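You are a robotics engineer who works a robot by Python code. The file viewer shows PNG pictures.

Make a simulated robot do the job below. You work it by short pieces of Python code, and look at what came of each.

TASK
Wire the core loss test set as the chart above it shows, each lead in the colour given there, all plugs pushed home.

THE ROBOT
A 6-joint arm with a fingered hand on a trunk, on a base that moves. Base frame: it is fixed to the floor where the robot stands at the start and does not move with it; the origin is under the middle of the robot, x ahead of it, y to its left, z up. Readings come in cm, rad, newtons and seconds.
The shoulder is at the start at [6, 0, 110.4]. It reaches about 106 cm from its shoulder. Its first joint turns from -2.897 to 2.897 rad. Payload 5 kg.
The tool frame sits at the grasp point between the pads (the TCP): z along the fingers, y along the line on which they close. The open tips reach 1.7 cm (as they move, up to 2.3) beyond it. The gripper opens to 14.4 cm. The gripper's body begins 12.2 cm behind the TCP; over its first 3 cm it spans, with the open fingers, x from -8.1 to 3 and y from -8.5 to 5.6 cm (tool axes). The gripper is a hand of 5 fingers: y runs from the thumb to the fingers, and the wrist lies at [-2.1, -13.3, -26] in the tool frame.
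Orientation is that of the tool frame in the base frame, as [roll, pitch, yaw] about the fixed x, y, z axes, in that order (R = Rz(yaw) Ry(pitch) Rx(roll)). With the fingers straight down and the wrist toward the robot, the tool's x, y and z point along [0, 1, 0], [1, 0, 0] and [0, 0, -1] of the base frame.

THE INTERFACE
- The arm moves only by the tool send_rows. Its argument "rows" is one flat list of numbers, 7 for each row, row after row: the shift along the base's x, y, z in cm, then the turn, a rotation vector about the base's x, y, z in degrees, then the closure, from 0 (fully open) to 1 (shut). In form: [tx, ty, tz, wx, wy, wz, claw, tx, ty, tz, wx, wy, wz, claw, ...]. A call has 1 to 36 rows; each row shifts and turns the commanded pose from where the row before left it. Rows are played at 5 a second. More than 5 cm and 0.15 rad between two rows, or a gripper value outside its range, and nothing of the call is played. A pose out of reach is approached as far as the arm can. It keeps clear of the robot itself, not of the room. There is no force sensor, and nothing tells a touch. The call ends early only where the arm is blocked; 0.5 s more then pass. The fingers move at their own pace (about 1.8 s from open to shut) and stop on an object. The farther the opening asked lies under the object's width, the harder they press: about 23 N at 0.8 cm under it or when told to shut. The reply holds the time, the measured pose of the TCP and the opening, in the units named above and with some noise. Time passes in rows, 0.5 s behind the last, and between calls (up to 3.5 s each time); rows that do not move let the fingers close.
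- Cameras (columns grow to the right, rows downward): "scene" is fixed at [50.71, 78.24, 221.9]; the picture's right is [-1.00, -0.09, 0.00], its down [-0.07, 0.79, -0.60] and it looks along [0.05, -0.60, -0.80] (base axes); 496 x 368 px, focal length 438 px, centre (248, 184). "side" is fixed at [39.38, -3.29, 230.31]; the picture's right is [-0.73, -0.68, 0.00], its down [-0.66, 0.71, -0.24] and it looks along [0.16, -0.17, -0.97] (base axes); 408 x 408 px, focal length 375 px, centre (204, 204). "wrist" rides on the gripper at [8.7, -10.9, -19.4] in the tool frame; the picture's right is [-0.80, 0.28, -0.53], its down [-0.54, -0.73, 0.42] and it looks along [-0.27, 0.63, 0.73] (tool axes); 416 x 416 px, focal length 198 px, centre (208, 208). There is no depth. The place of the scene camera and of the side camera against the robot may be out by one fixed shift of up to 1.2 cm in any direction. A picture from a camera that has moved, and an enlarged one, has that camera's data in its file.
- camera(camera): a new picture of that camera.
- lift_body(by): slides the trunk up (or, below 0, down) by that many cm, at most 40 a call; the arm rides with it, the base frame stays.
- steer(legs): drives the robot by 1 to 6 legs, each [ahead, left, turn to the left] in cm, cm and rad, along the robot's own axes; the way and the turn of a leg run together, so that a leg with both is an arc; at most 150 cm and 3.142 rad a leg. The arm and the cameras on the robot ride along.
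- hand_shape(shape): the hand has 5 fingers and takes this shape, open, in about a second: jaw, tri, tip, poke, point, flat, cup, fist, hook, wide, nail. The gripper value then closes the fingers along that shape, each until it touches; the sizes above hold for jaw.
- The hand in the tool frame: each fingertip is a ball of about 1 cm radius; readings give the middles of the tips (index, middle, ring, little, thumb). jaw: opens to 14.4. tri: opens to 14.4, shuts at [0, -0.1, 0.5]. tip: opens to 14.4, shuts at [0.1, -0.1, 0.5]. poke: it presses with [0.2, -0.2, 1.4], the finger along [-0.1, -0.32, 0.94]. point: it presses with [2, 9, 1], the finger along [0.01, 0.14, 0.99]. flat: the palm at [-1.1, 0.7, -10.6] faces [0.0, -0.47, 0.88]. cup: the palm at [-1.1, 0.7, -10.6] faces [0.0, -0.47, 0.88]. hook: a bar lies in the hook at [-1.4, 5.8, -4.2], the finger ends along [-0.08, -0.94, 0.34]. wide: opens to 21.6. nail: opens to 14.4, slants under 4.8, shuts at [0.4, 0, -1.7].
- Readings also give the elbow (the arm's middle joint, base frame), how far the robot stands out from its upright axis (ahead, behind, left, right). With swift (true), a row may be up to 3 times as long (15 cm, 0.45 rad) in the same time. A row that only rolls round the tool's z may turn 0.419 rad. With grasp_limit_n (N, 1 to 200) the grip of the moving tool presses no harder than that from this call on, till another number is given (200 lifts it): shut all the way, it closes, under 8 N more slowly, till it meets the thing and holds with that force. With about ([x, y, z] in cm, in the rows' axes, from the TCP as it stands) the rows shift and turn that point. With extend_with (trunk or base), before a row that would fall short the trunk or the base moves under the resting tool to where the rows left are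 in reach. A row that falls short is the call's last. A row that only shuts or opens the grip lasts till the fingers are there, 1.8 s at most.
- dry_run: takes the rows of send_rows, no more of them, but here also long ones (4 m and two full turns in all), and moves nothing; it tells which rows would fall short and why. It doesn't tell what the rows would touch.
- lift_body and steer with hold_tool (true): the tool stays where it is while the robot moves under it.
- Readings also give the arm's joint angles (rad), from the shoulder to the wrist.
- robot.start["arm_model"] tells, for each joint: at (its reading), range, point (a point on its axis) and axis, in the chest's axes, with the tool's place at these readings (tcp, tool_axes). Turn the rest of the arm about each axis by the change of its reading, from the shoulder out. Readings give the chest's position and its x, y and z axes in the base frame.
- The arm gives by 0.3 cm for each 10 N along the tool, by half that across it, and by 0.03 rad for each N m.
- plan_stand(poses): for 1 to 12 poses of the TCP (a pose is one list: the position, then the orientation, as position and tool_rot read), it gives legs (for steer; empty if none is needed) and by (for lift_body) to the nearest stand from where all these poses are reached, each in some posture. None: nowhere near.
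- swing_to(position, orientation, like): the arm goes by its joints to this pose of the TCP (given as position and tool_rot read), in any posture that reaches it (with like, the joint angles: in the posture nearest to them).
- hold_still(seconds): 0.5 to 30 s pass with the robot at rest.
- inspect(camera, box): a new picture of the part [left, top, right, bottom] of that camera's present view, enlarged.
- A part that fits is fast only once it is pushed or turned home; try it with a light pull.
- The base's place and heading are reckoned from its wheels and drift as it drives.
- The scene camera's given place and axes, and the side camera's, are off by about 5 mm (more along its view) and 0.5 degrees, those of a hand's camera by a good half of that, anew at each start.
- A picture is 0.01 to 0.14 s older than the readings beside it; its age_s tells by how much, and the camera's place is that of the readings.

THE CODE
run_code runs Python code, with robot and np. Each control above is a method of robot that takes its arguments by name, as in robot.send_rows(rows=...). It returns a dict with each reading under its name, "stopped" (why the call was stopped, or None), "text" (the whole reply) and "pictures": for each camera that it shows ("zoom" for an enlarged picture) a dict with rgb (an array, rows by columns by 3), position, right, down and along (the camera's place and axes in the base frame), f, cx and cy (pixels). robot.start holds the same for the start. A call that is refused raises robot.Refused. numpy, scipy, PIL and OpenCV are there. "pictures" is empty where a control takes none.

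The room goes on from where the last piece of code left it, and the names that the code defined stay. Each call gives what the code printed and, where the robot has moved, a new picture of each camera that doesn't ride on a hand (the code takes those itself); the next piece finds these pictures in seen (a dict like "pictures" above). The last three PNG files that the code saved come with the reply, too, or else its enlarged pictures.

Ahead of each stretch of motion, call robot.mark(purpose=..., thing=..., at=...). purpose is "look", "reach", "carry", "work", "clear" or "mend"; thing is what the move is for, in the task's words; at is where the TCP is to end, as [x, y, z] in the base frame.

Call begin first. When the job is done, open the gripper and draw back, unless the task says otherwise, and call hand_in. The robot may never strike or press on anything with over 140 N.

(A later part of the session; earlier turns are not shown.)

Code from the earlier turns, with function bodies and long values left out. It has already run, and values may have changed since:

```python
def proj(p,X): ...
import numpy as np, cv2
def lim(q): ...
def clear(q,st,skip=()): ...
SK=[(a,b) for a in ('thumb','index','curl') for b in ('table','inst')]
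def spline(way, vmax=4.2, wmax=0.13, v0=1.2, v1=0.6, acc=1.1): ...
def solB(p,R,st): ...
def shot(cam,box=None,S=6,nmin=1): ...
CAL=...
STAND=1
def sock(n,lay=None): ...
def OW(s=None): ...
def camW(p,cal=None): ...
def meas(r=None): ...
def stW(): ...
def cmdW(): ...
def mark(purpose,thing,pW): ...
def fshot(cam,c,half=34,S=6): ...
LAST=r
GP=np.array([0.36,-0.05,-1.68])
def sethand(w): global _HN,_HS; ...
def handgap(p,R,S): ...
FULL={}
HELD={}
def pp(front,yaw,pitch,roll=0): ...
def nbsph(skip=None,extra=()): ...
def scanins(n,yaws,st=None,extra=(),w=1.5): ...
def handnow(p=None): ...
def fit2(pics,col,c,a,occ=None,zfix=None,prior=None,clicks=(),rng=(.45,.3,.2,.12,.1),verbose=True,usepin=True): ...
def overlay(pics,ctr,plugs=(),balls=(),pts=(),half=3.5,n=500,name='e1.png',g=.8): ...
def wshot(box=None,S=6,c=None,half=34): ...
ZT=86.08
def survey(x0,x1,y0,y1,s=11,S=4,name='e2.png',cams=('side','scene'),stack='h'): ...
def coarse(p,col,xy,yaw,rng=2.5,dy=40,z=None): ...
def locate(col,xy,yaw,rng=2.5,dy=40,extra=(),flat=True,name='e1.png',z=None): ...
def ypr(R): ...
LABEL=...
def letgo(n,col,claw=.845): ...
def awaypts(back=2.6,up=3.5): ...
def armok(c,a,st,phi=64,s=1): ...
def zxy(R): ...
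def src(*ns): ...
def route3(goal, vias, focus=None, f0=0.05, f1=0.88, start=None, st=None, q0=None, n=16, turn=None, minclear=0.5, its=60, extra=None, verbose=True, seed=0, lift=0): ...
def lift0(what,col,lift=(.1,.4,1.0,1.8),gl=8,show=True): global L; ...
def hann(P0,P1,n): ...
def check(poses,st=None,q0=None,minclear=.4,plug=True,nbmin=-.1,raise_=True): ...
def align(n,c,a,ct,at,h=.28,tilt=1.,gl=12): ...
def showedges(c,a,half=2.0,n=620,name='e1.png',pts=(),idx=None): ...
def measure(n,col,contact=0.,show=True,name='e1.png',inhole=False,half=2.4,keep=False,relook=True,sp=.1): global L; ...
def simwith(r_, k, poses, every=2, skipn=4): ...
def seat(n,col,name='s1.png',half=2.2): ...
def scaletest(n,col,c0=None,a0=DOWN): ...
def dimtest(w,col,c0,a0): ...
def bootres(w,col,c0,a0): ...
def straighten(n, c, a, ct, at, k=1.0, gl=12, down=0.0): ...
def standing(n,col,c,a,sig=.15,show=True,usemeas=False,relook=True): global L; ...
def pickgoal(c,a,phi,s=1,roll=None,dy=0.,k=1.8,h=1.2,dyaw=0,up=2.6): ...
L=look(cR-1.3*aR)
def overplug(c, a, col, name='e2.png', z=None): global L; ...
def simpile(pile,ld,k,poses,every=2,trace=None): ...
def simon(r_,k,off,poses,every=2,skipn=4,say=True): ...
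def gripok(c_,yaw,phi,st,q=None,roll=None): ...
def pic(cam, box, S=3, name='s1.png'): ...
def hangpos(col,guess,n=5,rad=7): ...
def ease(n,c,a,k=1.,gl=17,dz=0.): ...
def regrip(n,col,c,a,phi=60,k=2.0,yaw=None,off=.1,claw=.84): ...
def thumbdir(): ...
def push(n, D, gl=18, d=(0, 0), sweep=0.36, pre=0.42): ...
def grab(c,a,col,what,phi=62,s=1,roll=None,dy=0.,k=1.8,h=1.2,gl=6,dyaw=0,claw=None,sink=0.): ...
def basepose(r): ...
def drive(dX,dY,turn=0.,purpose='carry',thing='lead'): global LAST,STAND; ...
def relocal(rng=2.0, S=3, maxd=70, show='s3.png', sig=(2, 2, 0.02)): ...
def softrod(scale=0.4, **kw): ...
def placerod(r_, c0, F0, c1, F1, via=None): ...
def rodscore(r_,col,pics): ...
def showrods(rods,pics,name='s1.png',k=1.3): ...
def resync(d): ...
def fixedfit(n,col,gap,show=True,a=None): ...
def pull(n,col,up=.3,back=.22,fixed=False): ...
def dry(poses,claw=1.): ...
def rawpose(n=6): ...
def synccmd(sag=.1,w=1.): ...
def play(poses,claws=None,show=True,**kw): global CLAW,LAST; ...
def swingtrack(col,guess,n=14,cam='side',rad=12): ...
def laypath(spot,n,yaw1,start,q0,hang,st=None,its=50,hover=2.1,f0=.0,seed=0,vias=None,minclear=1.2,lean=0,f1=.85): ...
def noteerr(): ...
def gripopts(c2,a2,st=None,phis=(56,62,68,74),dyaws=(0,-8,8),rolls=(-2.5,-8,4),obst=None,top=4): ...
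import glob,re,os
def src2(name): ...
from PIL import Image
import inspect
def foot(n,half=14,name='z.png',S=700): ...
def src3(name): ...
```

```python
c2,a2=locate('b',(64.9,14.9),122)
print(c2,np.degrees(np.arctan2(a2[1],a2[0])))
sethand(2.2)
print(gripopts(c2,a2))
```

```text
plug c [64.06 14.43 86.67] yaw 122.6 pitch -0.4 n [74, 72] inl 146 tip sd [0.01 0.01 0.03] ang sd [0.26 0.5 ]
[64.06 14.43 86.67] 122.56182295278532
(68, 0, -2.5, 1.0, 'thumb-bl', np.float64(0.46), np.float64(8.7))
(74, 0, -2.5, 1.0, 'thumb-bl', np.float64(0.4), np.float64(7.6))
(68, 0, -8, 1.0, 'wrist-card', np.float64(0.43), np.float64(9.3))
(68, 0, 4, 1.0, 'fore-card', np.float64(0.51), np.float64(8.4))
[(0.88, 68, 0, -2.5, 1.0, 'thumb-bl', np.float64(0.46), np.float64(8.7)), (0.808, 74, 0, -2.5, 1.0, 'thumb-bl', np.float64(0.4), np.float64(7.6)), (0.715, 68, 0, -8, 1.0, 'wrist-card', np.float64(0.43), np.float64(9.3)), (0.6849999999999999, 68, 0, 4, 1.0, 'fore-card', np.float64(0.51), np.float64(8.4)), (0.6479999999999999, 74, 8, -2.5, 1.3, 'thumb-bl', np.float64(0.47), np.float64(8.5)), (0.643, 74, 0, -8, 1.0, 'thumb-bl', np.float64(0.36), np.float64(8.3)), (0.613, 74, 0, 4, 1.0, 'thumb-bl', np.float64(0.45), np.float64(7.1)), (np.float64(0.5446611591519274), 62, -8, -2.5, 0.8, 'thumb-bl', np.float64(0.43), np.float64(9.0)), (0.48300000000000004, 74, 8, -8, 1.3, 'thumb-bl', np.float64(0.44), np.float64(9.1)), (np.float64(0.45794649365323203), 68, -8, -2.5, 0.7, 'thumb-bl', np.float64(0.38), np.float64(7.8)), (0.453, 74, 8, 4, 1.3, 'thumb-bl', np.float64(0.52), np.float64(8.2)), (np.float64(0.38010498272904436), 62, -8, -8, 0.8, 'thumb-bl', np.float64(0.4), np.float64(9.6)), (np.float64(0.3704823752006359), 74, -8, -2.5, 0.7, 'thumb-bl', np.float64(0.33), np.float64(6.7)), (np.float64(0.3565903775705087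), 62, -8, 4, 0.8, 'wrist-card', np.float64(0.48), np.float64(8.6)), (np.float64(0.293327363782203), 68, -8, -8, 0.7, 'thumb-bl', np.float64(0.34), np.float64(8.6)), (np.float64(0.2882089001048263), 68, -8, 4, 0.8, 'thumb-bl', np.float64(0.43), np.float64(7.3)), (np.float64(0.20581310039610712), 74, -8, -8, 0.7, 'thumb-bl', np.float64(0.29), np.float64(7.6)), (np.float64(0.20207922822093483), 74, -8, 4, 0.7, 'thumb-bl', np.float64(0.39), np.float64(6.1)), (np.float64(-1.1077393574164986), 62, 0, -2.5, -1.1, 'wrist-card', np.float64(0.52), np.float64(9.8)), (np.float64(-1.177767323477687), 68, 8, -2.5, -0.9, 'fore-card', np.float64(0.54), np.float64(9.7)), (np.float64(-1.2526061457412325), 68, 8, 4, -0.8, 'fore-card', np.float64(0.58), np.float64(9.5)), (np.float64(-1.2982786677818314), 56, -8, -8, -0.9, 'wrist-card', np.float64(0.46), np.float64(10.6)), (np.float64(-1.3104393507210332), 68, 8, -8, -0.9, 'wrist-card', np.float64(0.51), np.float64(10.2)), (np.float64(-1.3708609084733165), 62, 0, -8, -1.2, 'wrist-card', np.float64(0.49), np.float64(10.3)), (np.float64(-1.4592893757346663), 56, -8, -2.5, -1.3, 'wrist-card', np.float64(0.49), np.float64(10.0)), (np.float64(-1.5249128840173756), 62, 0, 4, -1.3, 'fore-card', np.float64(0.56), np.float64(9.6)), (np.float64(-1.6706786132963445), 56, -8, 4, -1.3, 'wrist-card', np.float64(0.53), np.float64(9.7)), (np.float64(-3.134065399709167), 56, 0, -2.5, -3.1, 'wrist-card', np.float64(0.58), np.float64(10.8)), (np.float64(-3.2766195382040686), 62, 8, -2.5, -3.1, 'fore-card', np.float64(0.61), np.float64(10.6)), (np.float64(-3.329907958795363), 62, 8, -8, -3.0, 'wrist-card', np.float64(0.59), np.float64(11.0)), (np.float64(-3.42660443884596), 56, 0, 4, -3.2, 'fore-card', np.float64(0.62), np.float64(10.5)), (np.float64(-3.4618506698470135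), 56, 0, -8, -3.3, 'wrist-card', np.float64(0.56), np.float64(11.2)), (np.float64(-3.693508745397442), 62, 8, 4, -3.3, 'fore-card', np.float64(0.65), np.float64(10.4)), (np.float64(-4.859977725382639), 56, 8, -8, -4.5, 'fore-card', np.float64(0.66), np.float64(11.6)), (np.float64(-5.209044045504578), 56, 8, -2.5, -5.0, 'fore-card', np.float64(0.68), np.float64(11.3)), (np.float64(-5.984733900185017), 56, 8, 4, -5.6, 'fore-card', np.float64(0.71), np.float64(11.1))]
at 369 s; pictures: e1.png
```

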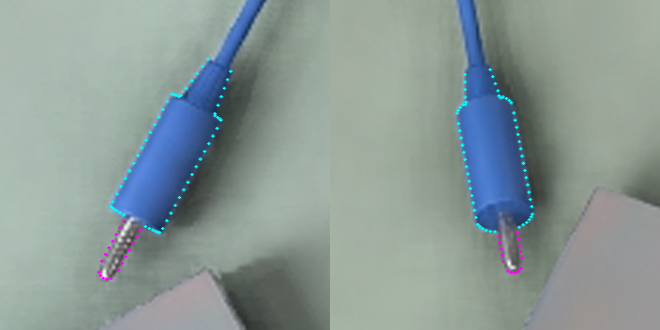

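```python
a_=shot('scene',[170,95,290,245],5)['rgb'];b_=shot('side',[130,110,270,260],5)['rgb']
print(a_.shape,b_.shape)
def two(a_,b_,name='s1.png',H=760):
    A=Image.fromarray(a_);B=Image.fromarray(b_);A=A.resize((int(A.width*H/A.height),H),Image.LANCZOS);B=B.resize((int(B.width*H/B.height),H),Image.LANCZOS)
    o=Image.new('RGB',(A.width+B.width,H));o.paste(A,(0,0));o.paste(B,(A.width,0));o.save(name)
two(a_,b_)
src('shot');src('pic')
```

```text
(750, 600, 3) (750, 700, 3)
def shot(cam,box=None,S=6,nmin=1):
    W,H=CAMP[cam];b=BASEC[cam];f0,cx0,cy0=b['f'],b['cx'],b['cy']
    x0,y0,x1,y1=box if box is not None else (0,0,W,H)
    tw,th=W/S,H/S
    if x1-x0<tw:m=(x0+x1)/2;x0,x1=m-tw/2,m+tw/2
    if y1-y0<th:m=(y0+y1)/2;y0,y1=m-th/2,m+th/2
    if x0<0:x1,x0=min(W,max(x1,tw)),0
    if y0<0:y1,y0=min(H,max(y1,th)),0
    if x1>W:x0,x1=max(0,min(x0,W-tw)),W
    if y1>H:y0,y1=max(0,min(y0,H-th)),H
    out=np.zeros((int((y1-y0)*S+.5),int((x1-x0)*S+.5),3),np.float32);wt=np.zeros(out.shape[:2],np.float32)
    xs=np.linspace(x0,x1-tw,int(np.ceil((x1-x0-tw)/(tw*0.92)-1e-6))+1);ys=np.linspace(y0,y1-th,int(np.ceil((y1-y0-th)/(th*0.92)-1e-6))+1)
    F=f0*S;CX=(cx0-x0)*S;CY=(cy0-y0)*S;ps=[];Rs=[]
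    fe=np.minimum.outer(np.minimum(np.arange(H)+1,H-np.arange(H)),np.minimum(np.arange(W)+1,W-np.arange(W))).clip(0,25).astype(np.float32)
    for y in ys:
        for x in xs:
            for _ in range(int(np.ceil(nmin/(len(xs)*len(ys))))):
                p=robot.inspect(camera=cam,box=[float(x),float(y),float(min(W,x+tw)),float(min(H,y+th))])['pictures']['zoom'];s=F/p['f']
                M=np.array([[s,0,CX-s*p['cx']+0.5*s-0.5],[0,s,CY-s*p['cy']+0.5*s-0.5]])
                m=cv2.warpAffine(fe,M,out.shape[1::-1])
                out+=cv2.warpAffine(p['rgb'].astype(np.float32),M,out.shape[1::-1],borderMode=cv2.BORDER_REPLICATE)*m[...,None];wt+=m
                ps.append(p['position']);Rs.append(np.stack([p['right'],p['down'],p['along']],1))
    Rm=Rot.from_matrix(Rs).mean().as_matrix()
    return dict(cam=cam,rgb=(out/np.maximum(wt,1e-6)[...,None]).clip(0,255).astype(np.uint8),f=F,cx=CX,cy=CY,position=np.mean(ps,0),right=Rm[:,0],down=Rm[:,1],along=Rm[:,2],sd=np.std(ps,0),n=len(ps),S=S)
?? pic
at 369 s; pictures: s1.png
```

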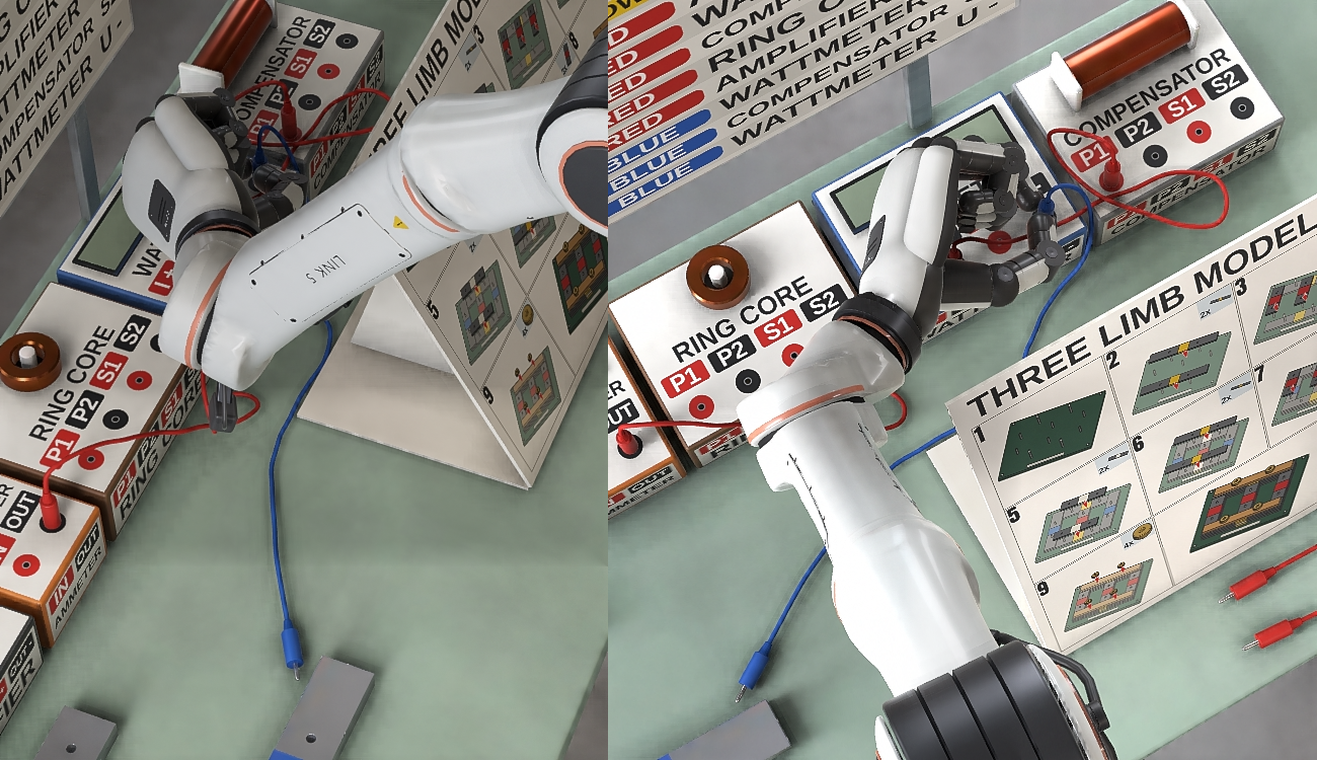

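```python
goal,g,R=pickgoal(c2,a2,68,1,-2.5,0.,1.85,1.19)
print(goal[0]+goal[1]@GP,g)
sethand(2.2);FULL['WU-']='b'
v=awaypts(1.2,5);print(v)
way=route3(goal,v+[np.array([80,-12,108.]),np.array([69,6,102.])],f0=.2)
PO=spline([cmdW()]+way,vmax=3.6)
i=check(PO,plug=False,raise_=False)
for P_ in PO:print(np.round(P_[0]+P_[1]@GP,1),ypr(P_[1]),min(handgap(*P_,nbsph()).values()))
```

```text
[65.05 12.87 89.86] [65.05 12.87 87.26]
[array([ 83.86, -22.33,  95.04]), array([ 83.96, -21.8 ,  99.04])]
turn 44 [-18. -28.   0. -23.  -9.  -1.  -2.   5. -10.] cost 53.1 n 31 lim 0.15 man 5.1 jump 0.44 clear (np.float64(0.8), 'curl', 'card', 16) q [ 0.51  0.53  2.12 -1.55 -0.87  1.5 ]
n 31 lim 0.15 man 5.1 jump 0.43 clear 0.8 curl-card@15 seated 0.6 plug 9.0
[ 83.9 -22.5  95.7] (79, 89, 1) 0.62
[ 83.9 -21.8  98.4] (79, 89, 1) 2.37
[ 83.7 -20.6 101.7] (79, 89, 1) 5.65
[ 82.8 -18.4 104.4] (78, 89, 0) 8.11
[ 82.1 -16.7 105.9] (73, 84, -5) 9.3
[ 81.4 -15.1 107. ] (68, 78, -10) 10.06
[ 80.8 -13.7 107.7] (63, 72, -15) 9.98
[ 80.1 -12.2 107.9] (59, 65, -20) 9.86
[ 79.3 -10.6 108. ] (56, 58, -25) 10.37
[ 78.2  -8.7 107.7] (57, 52, -30) 11.91
[ 77.3  -7.  107.4] (59, 47, -32) 12.77
[ 76.6  -5.9 107.2] (64, 45, -32) 13.11
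[ 76.   -4.9 106.9] (70, 43, -32) 13.43
[ 75.4  -4.  106.6] (75, 42, -31) 13.85
[ 74.8  -3.1 106.4] (81, 41, -30) 14.28
[ 74.4  -2.4 106.1] (86, 39, -28) 14.73
[ 73.8  -1.6 105.8] (-268, 38, -26) 15.25
[ 73.3  -0.8 105.5] (-262, 37, -24) 15.86
[ 72.8   0.  105.2] (-257, 35, -23) 16.5
[ 72.3   0.8 104.9] (-251, 33, -20) 15.97
[ 71.7   1.8 104.4] (-246, 31, -18) 15.07
[ 71.1   2.7 104. ] (-241, 28, -15) 14.28
[ 70.3   3.8 103.4] (-236, 25, -13) 13.55
[ 69.5   5.1 102.6] (-233, 20, -10) 12.87
[ 68.6   6.7 101.4] (-231, 14, -7) 12.25
[67.5  8.5 99.3] (-233, 7, -4) 11.27
[66.6 10.1 96.7] (-235, 2, -3) 10.2
[65.9 11.3 94.2] (-235, 2, -2) 10.07
[65.5 12.1 92.2] (-235, 2, -2) 10.2
[65.2 12.6 90.7] (-235, 2, -2) 10.49
[65.1 12.9 89.9] (-235, 2, -2) 10.71
at 369 s; pictures: none, as the robot has not moved
```

```python
best=None
for vs,f0 in [([[81,-11,107.],[71,7,103.]],.22),([[81,-10,108.],[72,9,104.]],.25),([[80,-8,108.],[70,10,102.]],.3)]:
    way=route3(goal,v+[np.array(x) for x in vs],f0=f0,minclear=1.5)
    PO=spline([cmdW()]+way,vmax=3.6);i=check(PO,plug=False,raise_=False)
    cl=[clear(q,stW(),SK) for q in i['qs']]
    print([round(float(x[0]),1) for x in cl])
    sc=min(x[0] for x in cl[3:-3])-i['jump']*2-len(PO)*.03+min(i['lim'],.3)
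    if best is None or sc>best[0]:best=(sc,PO)
PO=best[1];print(best[0],len(PO))
```

```text
turn 44 [ -7. -31.   1. -17.  -8.   6.  -1.   5.  -5.] cost 48.1 n 30 lim 0.15 man 6.6 jump 0.36 clear (np.float64(1.6), 'palm', 'card', 24) q [ 0.51  0.53  2.12 -1.55 -0.87  1.5 ]
n 31 lim 0.15 man 6.6 jump 0.35 clear 1.5 palm-card@24 seated 0.6 plug 9.0
[2.6, 3.6, 4.0, 4.6, 5.5, 5.7, 5.2, 4.8, 4.2, 3.9, 4.0, 3.7, 3.3, 3.1, 3.0, 2.9, 2.8, 2.6, 2.3, 2.1, 2.1, 1.9, 1.7, 1.6, 1.5, 1.7, 2.3, 2.5, 2.5, 2.4, 2.1]
turn 44 [-11.  21.  -2. -11. -12.  -5.  -0.   4.   4.] cost 475.8 n 26 lim -1.87 man 8.9 jump 0.24 clear (np.float64(2.1), 'thumb', 'bl', 25) q [ 0.51  0.53  2.12  4.74 -0.87 -4.78]
n 26 lim -1.87 man 8.9 jump 0.24 clear 2.1 thumb-bl@25 seated 0.6 plug 9.0
[2.6, 3.7, 4.0, 4.5, 5.3, 5.9, 5.4, 4.8, 4.7, 5.3, 6.2, 7.2, 8.0, 9.0, 10.0, 11.1, 11.8, 10.9, 8.7, 6.2, 3.9, 2.9, 2.7, 2.6, 2.5, 2.1]
turn 44 [-11.  24.   6. -12. -12.   4.  -2.   2.   6.] cost 475.9 n 26 lim -1.87 man 8.9 jump 0.24 clear (np.float64(2.1), 'thumb', 'bl', 25) q [ 0.51  0.53  2.12  4.74 -0.87 -4.78]
n 27 lim -1.87 man 8.9 jump 0.24 clear 2.1 thumb-bl@26 seated 0.6 plug 9.0
[2.5, 3.6, 4.0, 4.6, 5.4, 5.4, 4.7, 4.6, 5.6, 6.5, 7.3, 7.9, 8.5, 9.1, 9.8, 10.5, 11.3, 11.5, 10.1, 7.9, 5.7, 3.9, 3.1, 2.9, 2.7, 2.5, 2.1]
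0.005427213135372172 31
at 369 s; pictures: none, as the robot has not moved
```

```python
letgo('WU-','b')
mark('clear','plug in '+LABEL['WU-'],PO[3][0]);play(PO[:4],.85)
two(shot('scene',[170,95,290,245],4)['rgb'],shot('side',[130,110,270,260],4)['rgb'],H=600)
```

```text
t 372.0 pinch [ 83.   -17.93 103.62] err [-0.14  0.15 -0.26] [0.04 0.19 0.32] w 2.19 tips [0.39, 2.2, -1.55] [0.3, -2.25, -1.59] q [ 0.28  0.69  1.66  1.75 -1.17 -1.79] z 116.84
at 372 s; pictures: scene, side, s1.png
```

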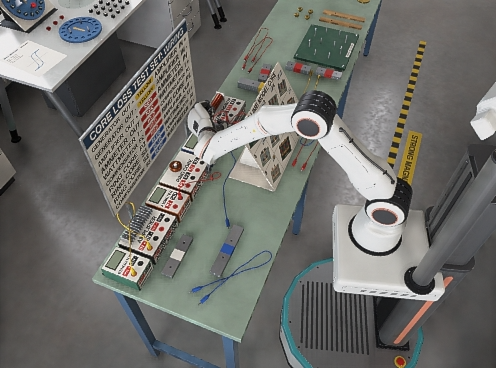

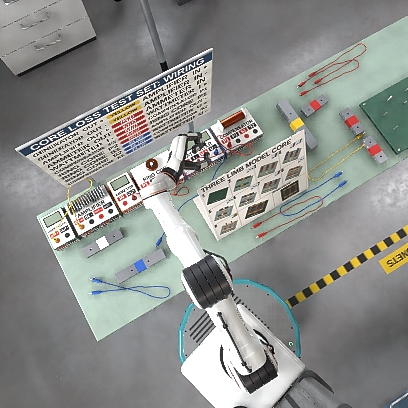

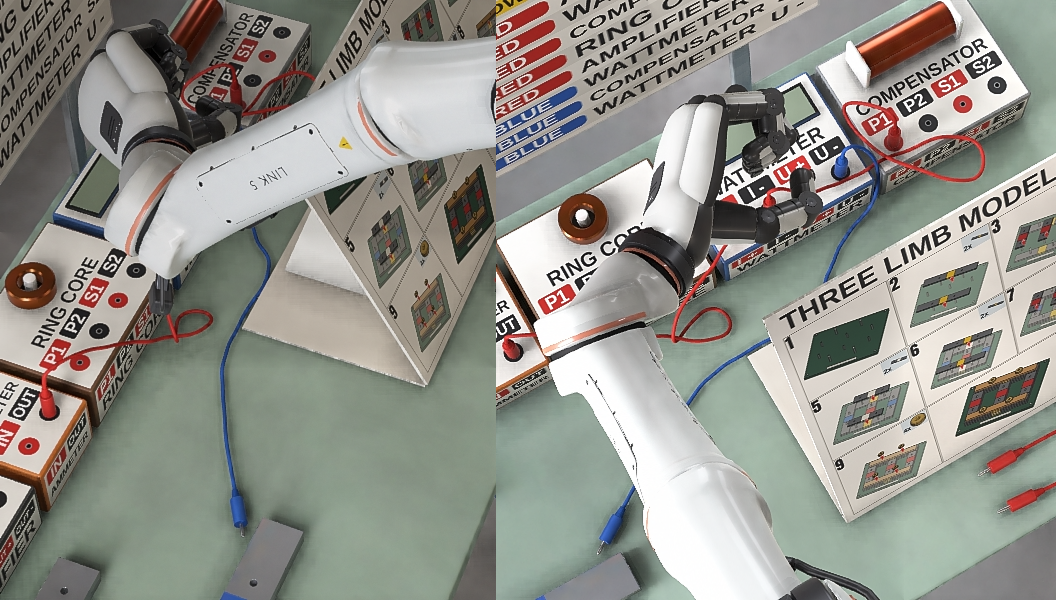

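```python
c3,a3=locate('b',c2[:2],122,name=None)
assert np.linalg.norm(c3-c2)<1.0
dv=c3-c2;dv[2]=0
PO2=[(P_[0]+dv*min(1,k/15),P_[1]) for k,P_ in enumerate(PO[4:])]
check(PO2,plug=False)
mark('reach','blue lead, free plug',PO2[-1][0]);play(PO2,.85)
c2,a2=overplug(c3,a3,'b')
print(c2,np.degrees(np.arctan2(a2[1],a2[0])))
```

```text
plug c [64.06 14.43 86.66] yaw 122.7 pitch -0.2 n [42, 70] inl 112 tip sd [0.02 0.01 0.03] ang sd [0.31 0.52]
n 27 lim 0.15 man 6.6 jump 0.35 clear 1.5 palm-card@20 seated 8.0 plug 9.0
t 377.8 pinch [64.99 13.21 89.78] err [-0.07  0.33 -0.08] [-0.09 -0.03  0.25] w 2.19 tips [0.39, 2.2, -1.55] [0.3, -2.25, -1.59] q [ 0.5   0.54  2.12 -1.55 -0.86  1.51] z 116.85
plug c [64.06 14.43 86.66] yaw 122.6 pitch 0.1 n [8, 66, 65] inl 137 tip sd [0.01 0.01 0.03] ang sd [0.28 0.49]
dw [-0.11 -0.57 -0.26]
[64.17 15.   86.79] 122.604027915769
at 378 s; pictures: scene, side, e2.png
```

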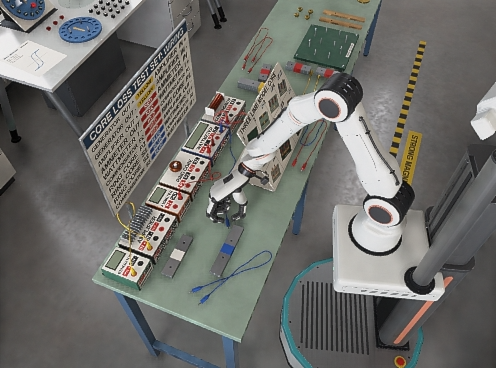

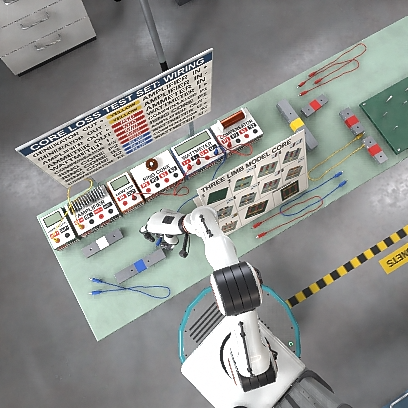

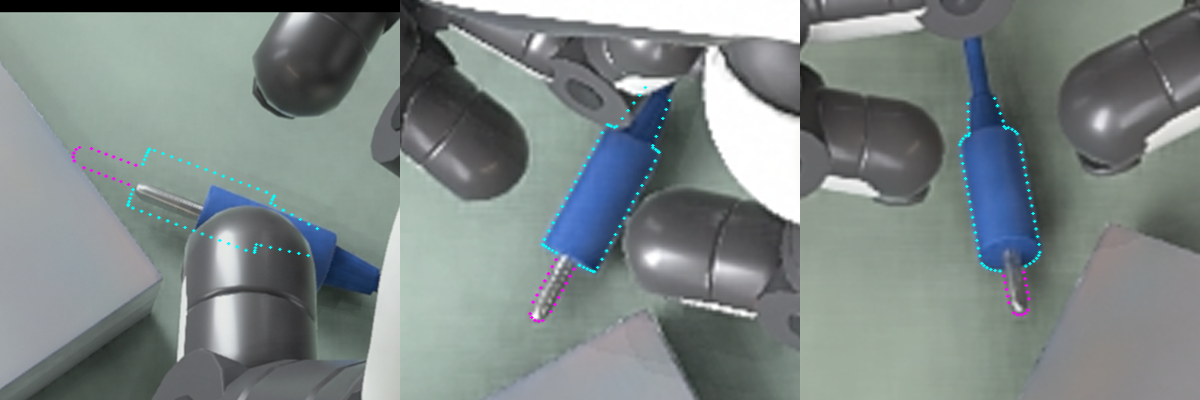

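```python
src('fit2');src('look');src('usecmd');src('camW')
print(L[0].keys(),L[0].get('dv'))
```

```text
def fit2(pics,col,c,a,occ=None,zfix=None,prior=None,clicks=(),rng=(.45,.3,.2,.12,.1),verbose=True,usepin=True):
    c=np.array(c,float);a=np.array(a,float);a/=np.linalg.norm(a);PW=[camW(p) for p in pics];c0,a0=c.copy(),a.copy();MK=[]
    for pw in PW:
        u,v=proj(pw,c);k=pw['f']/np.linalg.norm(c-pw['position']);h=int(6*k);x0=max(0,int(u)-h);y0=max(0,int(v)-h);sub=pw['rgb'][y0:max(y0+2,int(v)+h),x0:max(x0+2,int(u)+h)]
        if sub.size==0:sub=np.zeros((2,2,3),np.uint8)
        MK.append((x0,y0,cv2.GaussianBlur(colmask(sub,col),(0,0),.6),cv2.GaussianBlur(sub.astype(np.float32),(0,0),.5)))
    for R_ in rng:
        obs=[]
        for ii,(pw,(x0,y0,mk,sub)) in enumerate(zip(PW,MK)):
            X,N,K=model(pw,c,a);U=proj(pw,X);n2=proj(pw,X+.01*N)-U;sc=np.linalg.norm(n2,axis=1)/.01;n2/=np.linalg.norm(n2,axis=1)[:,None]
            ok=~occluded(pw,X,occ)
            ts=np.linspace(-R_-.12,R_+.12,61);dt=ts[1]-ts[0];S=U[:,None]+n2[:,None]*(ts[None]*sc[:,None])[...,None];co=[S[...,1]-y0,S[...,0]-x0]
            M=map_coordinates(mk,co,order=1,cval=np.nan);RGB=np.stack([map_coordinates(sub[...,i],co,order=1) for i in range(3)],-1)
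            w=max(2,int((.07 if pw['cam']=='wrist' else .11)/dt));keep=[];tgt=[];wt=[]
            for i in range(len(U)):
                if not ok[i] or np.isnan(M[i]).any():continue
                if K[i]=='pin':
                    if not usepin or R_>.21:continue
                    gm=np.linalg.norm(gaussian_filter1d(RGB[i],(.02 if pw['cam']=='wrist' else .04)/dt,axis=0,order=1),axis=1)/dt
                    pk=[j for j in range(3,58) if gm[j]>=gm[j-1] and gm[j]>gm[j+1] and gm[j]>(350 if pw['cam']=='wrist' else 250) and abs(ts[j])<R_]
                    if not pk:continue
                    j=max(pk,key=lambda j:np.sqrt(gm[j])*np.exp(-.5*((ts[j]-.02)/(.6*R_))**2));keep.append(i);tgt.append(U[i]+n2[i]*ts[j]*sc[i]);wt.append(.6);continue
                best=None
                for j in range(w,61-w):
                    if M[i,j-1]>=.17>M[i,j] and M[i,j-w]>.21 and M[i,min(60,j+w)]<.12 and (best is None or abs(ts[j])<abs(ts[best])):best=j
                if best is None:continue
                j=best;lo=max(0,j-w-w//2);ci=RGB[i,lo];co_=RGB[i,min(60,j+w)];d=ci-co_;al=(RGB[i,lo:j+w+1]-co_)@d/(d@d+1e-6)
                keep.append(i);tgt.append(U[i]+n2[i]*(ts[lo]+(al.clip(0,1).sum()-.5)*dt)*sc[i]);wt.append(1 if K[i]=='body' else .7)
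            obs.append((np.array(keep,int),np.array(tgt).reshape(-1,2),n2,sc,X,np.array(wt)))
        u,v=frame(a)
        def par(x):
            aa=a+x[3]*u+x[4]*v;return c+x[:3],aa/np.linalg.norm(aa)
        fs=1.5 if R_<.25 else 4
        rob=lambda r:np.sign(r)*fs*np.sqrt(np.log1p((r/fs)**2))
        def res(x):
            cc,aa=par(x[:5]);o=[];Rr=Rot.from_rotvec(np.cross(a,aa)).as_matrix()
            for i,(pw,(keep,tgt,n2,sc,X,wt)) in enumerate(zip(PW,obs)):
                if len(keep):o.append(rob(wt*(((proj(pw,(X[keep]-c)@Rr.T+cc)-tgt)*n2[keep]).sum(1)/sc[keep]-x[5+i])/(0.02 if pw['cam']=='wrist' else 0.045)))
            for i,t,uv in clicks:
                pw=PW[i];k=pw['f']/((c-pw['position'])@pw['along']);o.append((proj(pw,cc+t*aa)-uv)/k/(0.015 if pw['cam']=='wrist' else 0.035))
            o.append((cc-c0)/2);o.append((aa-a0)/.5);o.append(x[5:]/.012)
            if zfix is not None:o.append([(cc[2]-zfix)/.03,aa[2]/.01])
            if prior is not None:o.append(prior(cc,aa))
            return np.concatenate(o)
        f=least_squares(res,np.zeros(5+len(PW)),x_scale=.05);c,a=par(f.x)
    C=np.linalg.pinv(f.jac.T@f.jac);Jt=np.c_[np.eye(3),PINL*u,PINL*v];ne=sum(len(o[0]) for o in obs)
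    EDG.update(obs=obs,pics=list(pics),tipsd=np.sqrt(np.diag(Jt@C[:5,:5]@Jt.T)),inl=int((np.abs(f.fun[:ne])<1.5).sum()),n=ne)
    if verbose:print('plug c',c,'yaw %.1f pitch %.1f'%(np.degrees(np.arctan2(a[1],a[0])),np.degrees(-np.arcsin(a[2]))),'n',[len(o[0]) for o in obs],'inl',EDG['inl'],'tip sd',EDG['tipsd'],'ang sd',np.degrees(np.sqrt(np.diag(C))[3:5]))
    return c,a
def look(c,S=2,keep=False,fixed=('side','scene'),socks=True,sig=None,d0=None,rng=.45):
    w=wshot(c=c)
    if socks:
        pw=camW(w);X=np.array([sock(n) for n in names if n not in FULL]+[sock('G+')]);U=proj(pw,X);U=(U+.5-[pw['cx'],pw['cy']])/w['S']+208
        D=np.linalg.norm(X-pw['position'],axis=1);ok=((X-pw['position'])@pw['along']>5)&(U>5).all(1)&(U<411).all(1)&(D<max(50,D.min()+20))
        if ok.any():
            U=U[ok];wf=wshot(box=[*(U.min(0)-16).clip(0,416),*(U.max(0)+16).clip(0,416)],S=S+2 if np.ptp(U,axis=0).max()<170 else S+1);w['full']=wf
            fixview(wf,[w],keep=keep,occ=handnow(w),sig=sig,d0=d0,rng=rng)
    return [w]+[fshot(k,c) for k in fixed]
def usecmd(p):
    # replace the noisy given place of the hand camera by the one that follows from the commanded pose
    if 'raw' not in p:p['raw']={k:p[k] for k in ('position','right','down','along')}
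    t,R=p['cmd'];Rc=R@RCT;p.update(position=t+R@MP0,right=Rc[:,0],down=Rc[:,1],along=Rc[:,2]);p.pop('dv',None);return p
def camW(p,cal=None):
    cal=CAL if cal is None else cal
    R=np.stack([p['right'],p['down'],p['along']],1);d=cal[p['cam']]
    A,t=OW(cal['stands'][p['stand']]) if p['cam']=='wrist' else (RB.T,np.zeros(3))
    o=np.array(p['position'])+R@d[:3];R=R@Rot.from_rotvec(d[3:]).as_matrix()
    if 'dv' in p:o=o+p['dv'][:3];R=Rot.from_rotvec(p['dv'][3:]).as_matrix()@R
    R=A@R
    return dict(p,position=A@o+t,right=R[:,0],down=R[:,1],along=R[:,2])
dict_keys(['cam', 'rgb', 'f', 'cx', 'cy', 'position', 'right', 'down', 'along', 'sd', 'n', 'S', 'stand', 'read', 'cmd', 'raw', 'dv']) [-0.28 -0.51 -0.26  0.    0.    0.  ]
at 378 s; pictures: none, as the robot has not moved
```

```python
w0=dict(L[0]);w0.pop('dv');w1=dict(w0);w1['dv']=np.r_[OW()[0].T@(meas()[0]-cmdW()[0]),0,0,0];print(w1['dv'])
overlay([w0,w1],c3-1.3*a3,[(c3,a3)],half=4,n=500,name='e2.png')
```

```text
[ 0.03  0.34 -0.08  0.    0.    0.  ]
at 378 s; pictures: e2.png
```

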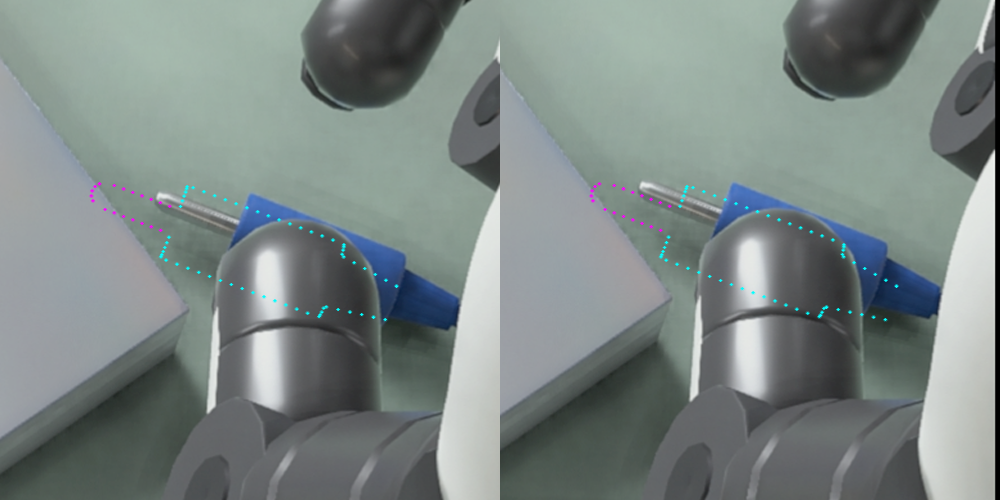

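```python
cw,aw,sc=coarse(w0,'b',c3[:2],122,2.0,10,None);print(cw,sc)
cw,aw=fit2([w0],'b',cw,aw,occ=handnow(w0),zfix=ZT+.6,wfree=(.001,.001))
print('wrist-only',cw,'diff',c3-cw)
t,Rr=cmdW();ft=np.array(LAST['fingertips'])
tips=[t+Rr@ft[0],t+Rr@ft[4]]
overlay([w0],cw-1.3*aw,[(cw,aw)],half=4,n=500,name='e1.png')
def tipsov(tips,name='e2.png',half=5):
    ims=[]
    for k in ('side','scene'):
        p=fshot(k,np.mean(tips,0));pw=camW(p);im=Image.fromarray(p['rgb']).resize((p['rgb'].shape[1]*2,p['rgb'].shape[0]*2),Image.LANCZOS)
        from PIL import ImageDraw
        d=ImageDraw.Draw(im)
        for x in tips:
            u,v=proj(pw,x)*2+.5;r=2*pw['f']/((x-pw['position'])@pw['along'])*.95;d.ellipse([u-r,v-r,u+r,v+r],outline=(0,255,255))
        u,v=proj(pw,np.mean(tips,0))*2;h=2*half*pw['f']/np.linalg.norm(tips[0]-pw['position']);ims.append(np.array(im.crop((int(u-h),int(v-h),int(u+h),int(v+h)))))
    two(*ims,name=name,H=500)
tipsov(tips)
```

```text
[65.11 13.88 86.68] 1.5486112
plug c [64.81 13.74 86.69] yaw 121.5 pitch -0.1 n [48] inl 43 tip sd [0.02 0.01 0.03] ang sd [0.37 0.54]
wrist-only [64.81 13.74 86.69] diff [-0.75  0.69 -0.02]
at 378 s; pictures: e1.png, e2.png
```

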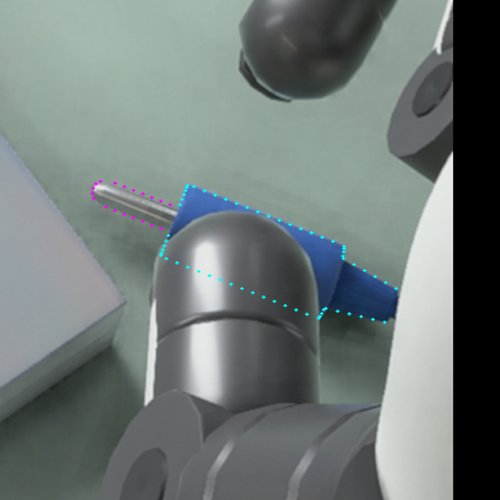

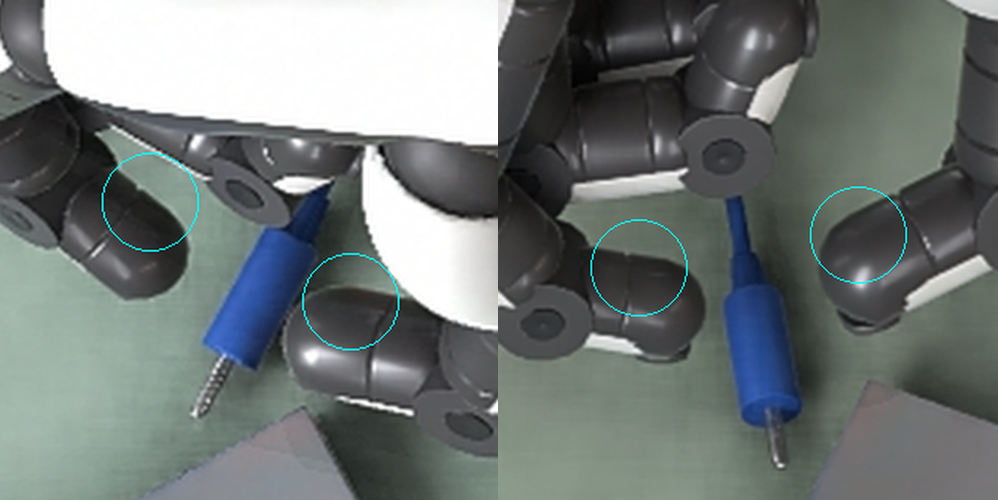

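```python
import copy
old=copy.deepcopy(CAL['stands'][STAND]);print(STAND,old,stW())
src('OW');src('stW');src('cmdW')
pic('wrist',[0,0,416,416],2,name='s1.png')
```

```text
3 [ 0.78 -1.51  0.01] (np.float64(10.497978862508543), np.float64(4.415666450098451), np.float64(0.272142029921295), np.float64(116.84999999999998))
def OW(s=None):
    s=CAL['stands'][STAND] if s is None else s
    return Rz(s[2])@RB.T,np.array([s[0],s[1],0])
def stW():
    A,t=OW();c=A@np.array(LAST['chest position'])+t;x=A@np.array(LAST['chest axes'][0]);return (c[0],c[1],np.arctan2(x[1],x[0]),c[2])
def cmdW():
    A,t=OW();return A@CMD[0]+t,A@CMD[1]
at 378 s; pictures: s1.png
```

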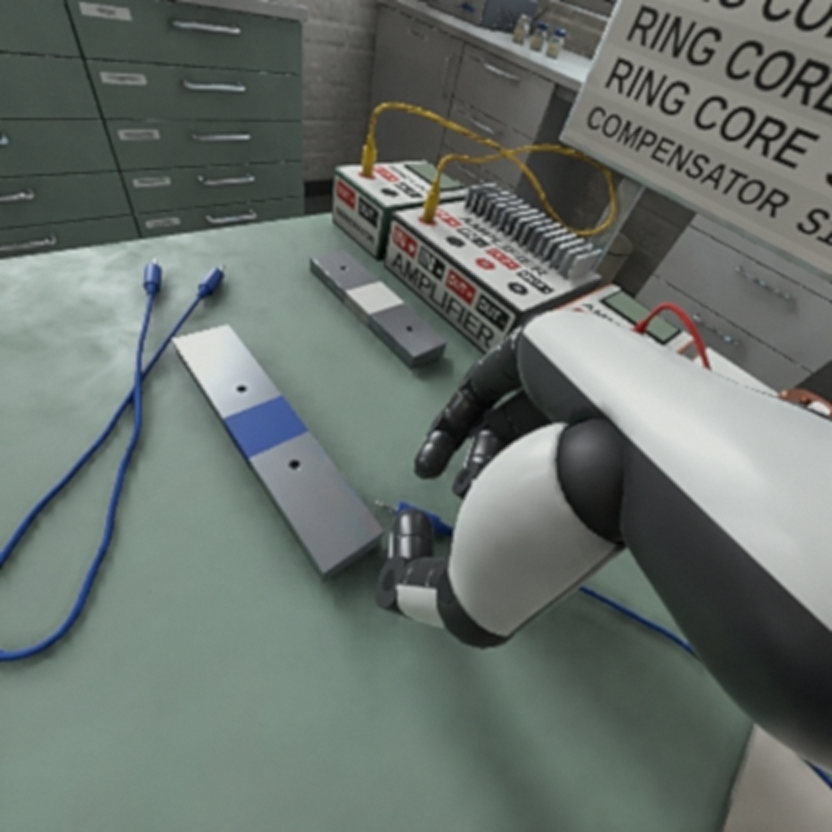

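```python
aa=(aw+a3);aa[2]=0;aa/=np.linalg.norm(aa);cc=cw.copy();cc[2]=ZT+.6
w_=grab(cc,aa,'b','blue lead, free plug',phi=68,s=1,roll=-2.5,dy=0.,k=1.85,h=1.19,claw=.85)
print('width',w_,LAST['fingertips'][0],LAST['fingertips'][4])
r_=lift0('blue lead, free plug','b')
```

```text
clear (np.float64(0.6), 'wrist', 'card', 2) lim 0.47
t 380.3 pinch [65.67 12.72 87.37] err [-0.12  0.54  0.1 ] [-0.18  0.1   0.14] w 0.55 tips [0.44, 1.14, -1.65] [0.21, -1.51, -1.84] q [ 0.51  0.61  2.08 -1.51 -0.85  1.45] z 116.85
width 0.55 [0.44, 1.14, -1.65] [0.21, -1.51, -1.84]
t 381.5 pinch [65.8  12.53 89.06] err [ 0.01  0.36 -0.01] [-0.17 -0.02 -0.02] w 0.4 tips [0.44, 1.14, -1.65] [0.21, -1.51, -1.84] q [ 0.51  0.56  2.09 -1.55 -0.86  1.51] z 116.85
plug c [64.44 13.87 88.07] yaw 122.9 pitch 0.4 n [47, 29, 33] inl 103 tip sd [0.03 0.04 0.07] ang sd [0.41 0.78]
in hand: front [ 1.69 -0.14 -0.3 ] phi 67.6 side -0.8 grip at -1.75 offset [-0.29 -0.06  0.71]
at 381 s; pictures: scene, side, e1.png
```

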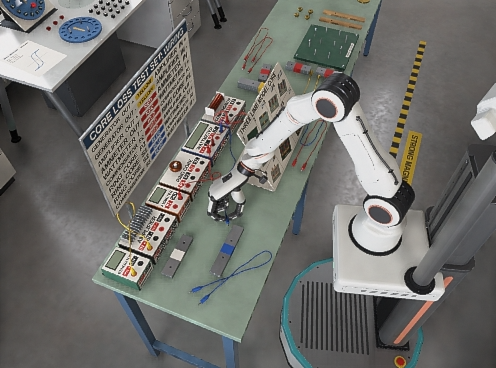

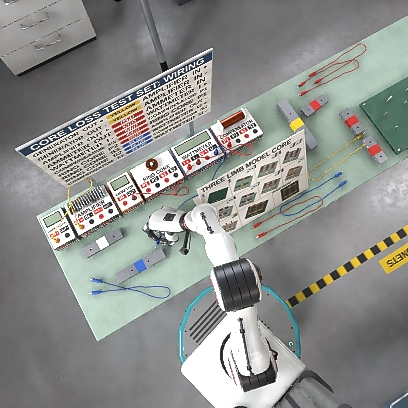

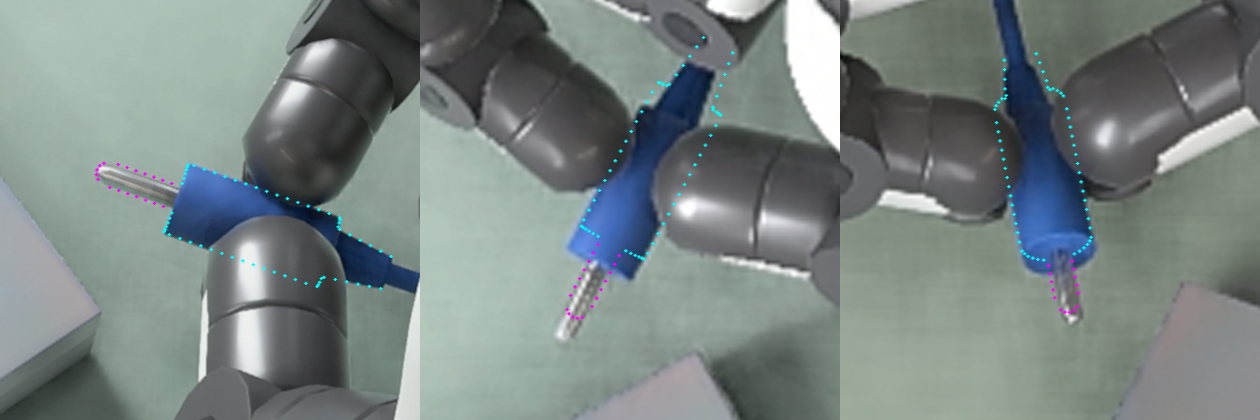

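```python
sethand(.9)
st0=stW()
def drivecheck(P_,dY,st=None,q=None,dX=0):
    st=st or stW();q=solB(*P_,st) if q is None else q
    return min((clear(q,(st[0]+dX*u,st[1]+dY*u,st[2],st[3]),SK)+(round(u,2),) for u in np.linspace(0,1,21)),key=lambda x:x[0])
for pos in ([79,6,119],[79,10,118],[80,10,116],[78,12,120]):
    for yaw,pit in ((232,80),(240,85),(225,80)):
        P_=pp(pos,yaw,pit);q=solB(*P_,st0)
        print(pos,yaw,pit,None if q is None else (np.round(q,2),round(lim(q),2),drivecheck(P_,-62,q=q)))
for Y in (-54,-58,-62,-66):
    print('stand',Y);scanins('CS1',[232,240,248,256],st=(11,Y,st0[2],st0[3]))
```

```text
[79, 6, 119] 232 80 (array([ 0.64,  0.66,  1.16, -1.26, -2.33,  0.81]), np.float64(0.53), (np.float64(9.300840160470026), 'index', 'card', np.float64(0.25)))
[79, 6, 119] 240 85 (array([ 0.64,  0.77,  1.02, -1.02, -2.62,  0.95]), np.float64(0.25), (np.float64(8.945450981268566), 'index', 'card', np.float64(0.2)))
[79, 6, 119] 225 80 (array([ 0.65,  0.57,  1.31, -1.35, -2.13,  0.69]), np.float64(0.73), (np.float64(8.930058829915867), 'cam', 'card', np.float64(0.0)))
[79, 10, 118] 232 80 (array([ 0.58,  0.62,  1.25, -1.33, -2.21,  0.72]), np.float64(0.66), (np.float64(8.368639271236454), 'index', 'card', np.float64(0.3)))
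[79, 10, 118] 240 85 (array([ 0.59,  0.73,  1.12, -1.14, -2.46,  0.8 ]), np.float64(0.41), (np.float64(7.995625291120223), 'index', 'card', np.float64(0.3)))
[79, 10, 118] 225 80 (array([ 0.59,  0.54,  1.38, -1.39, -2.02,  0.62]), np.float64(0.84), (np.float64(7.981683050679679), 'cam', 'card', np.float64(0.0)))
[80, 10, 116] 232 80 (array([ 0.58,  0.67,  1.23, -1.34, -2.18,  0.68]), np.float64(0.68), (np.float64(6.9456820377026025), 'index', 'card', np.float64(0.3)))
[80, 10, 116] 240 85 (array([ 0.58,  0.78,  1.09, -1.16, -2.43,  0.77]), np.float64(0.43), (np.float64(6.554869940998683), 'index', 'card', np.float64(0.3)))
[80, 10, 116] 225 80 (array([ 0.59,  0.58,  1.37, -1.41, -2.  ,  0.59]), np.float64(0.86), (np.float64(6.571671781034571), 'cam', 'card', np.float64(0.0)))
[78, 12, 120] 232 80 (array([ 0.56,  0.56,  1.3 , -1.33, -2.18,  0.73]), np.float64(0.68), (np.float64(9.891561298256942), 'index', 'card', np.float64(0.35)))
[78, 12, 120] 240 85 (array([ 0.56,  0.67,  1.18, -1.15, -2.42,  0.8 ]), np.float64(0.44), (np.float64(9.607719704137255), 'index', 'card', np.float64(0.35)))
[78, 12, 120] 225 80 (array([ 0.56,  0.48,  1.43, -1.39, -2.01,  0.64]), np.float64(0.86), (np.float64(9.644278253498296), 'cam', 'card', np.float64(0.0)))
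stand -54
232 lim 1.02 man 9 clear 1.1 cam-yel arm 6.7 nb 5.9 index
240 lim 0.89 man 8 clear 1.1 cam-yel arm 6.4 nb 6.3 index
248 lim 0.67 man 6 clear 0.8 thumb-coil arm 5.5 nb 6.6 index
256 lim 0.35 man 3 clear 0.3 thumb-coil arm 4.0 nb 6.9 index
stand -58
232 lim 1.04 man 10 clear 1.1 cam-yel arm 7.4 nb 5.9 index
240 lim 0.94 man 8 clear 1.1 cam-yel arm 7.3 nb 6.3 index
248 lim 0.75 man 6 clear 0.8 thumb-coil arm 6.6 nb 6.6 index
256 lim 0.46 man 3 clear 0.3 thumb-coil arm 5.4 nb 6.9 index
stand -62
232 lim 1.04 man 10 clear 1.1 cam-yel arm 7.5 nb 5.9 index
240 lim 0.95 man 8 clear 1.1 cam-yel arm 8.2 nb 6.3 index
248 lim 0.81 man 6 clear 0.8 thumb-coil arm 7.7 nb 6.6 index
256 lim 0.55 man 4 clear 0.3 thumb-coil arm 6.6 nb 6.9 index
stand -66
232 lim 1.04 man 10 clear 1.1 cam-yel arm 7.5 nb 5.9 index
240 lim 0.95 man 8 clear 1.1 cam-yel arm 9.1 nb 6.3 index
248 lim 0.84 man 7 clear 0.8 thumb-coil arm 8.7 nb 6.6 index
256 lim 0.60 man 4 clear 0.3 thumb-coil arm 7.8 nb 6.9 index
at 381 s; pictures: none, as the robot has not moved
```

```python
H0=copy.deepcopy(HELD)
cB,aB=locate('b',(52.3,-63.5),-90,name=None)
for Y in (-46,-50,-54,-58,-62):
    for hd in (.27,0.):
        st=(11,Y,hd,st0[3]);print(Y,hd,[armok(cB,aB,st,phi=ph) for ph in (54,60)])
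HELD.update(H0);sethand(.9)
survey(42,75,-90,-10,s=11)
```

```text
plug c [ 52.3  -63.5   86.68] yaw -90.0 pitch 0.1 n [75, 0] inl 75 tip sd [0.02 0.02 0.03] ang sd [0.34 0.55]
-46 0.27 ['lim -0.21 man 12 clear -6.5 fore-card', 'lim -0.25 man 12 clear -5.7 fore-card']
-46 0.0 ['lim -0.24 man 12 clear -6.5 fore-card', 'lim -0.27 man 12 clear -5.7 fore-card']
-50 0.27 ['lim -0.28 man 12 clear -6.5 fore-card', 'lim -0.24 man 12 clear -5.7 fore-card']
-50 0.0 ['lim -0.25 man 12 clear -6.5 fore-card', 'lim -0.22 man 12 clear -5.7 fore-card']
-54 0.27 ['lim -0.20 man 12 clear -6.5 fore-card', 'lim -0.17 man 12 clear -5.7 fore-card']
-54 0.0 ['lim -0.17 man 12 clear -6.5 fore-card', 'lim -0.15 man 12 clear -5.7 fore-card']
-58 0.27 ['lim -0.12 man 12 clear -6.5 fore-card', 'lim -0.10 man 12 clear -5.7 fore-card']
-58 0.0 ['lim -0.09 man 12 clear -6.5 fore-card', 'lim -0.07 man 12 clear -5.7 fore-card']
-62 0.27 ['lim -0.05 man 12 clear -6.5 fore-card', 'lim -0.03 man 12 clear -5.7 fore-card']
-62 0.0 ['lim -0.02 man 12 clear -6.5 fore-card', 'lim -0.00 man 12 clear -5.7 fore-card']
at 381 s; pictures: e2.png
```

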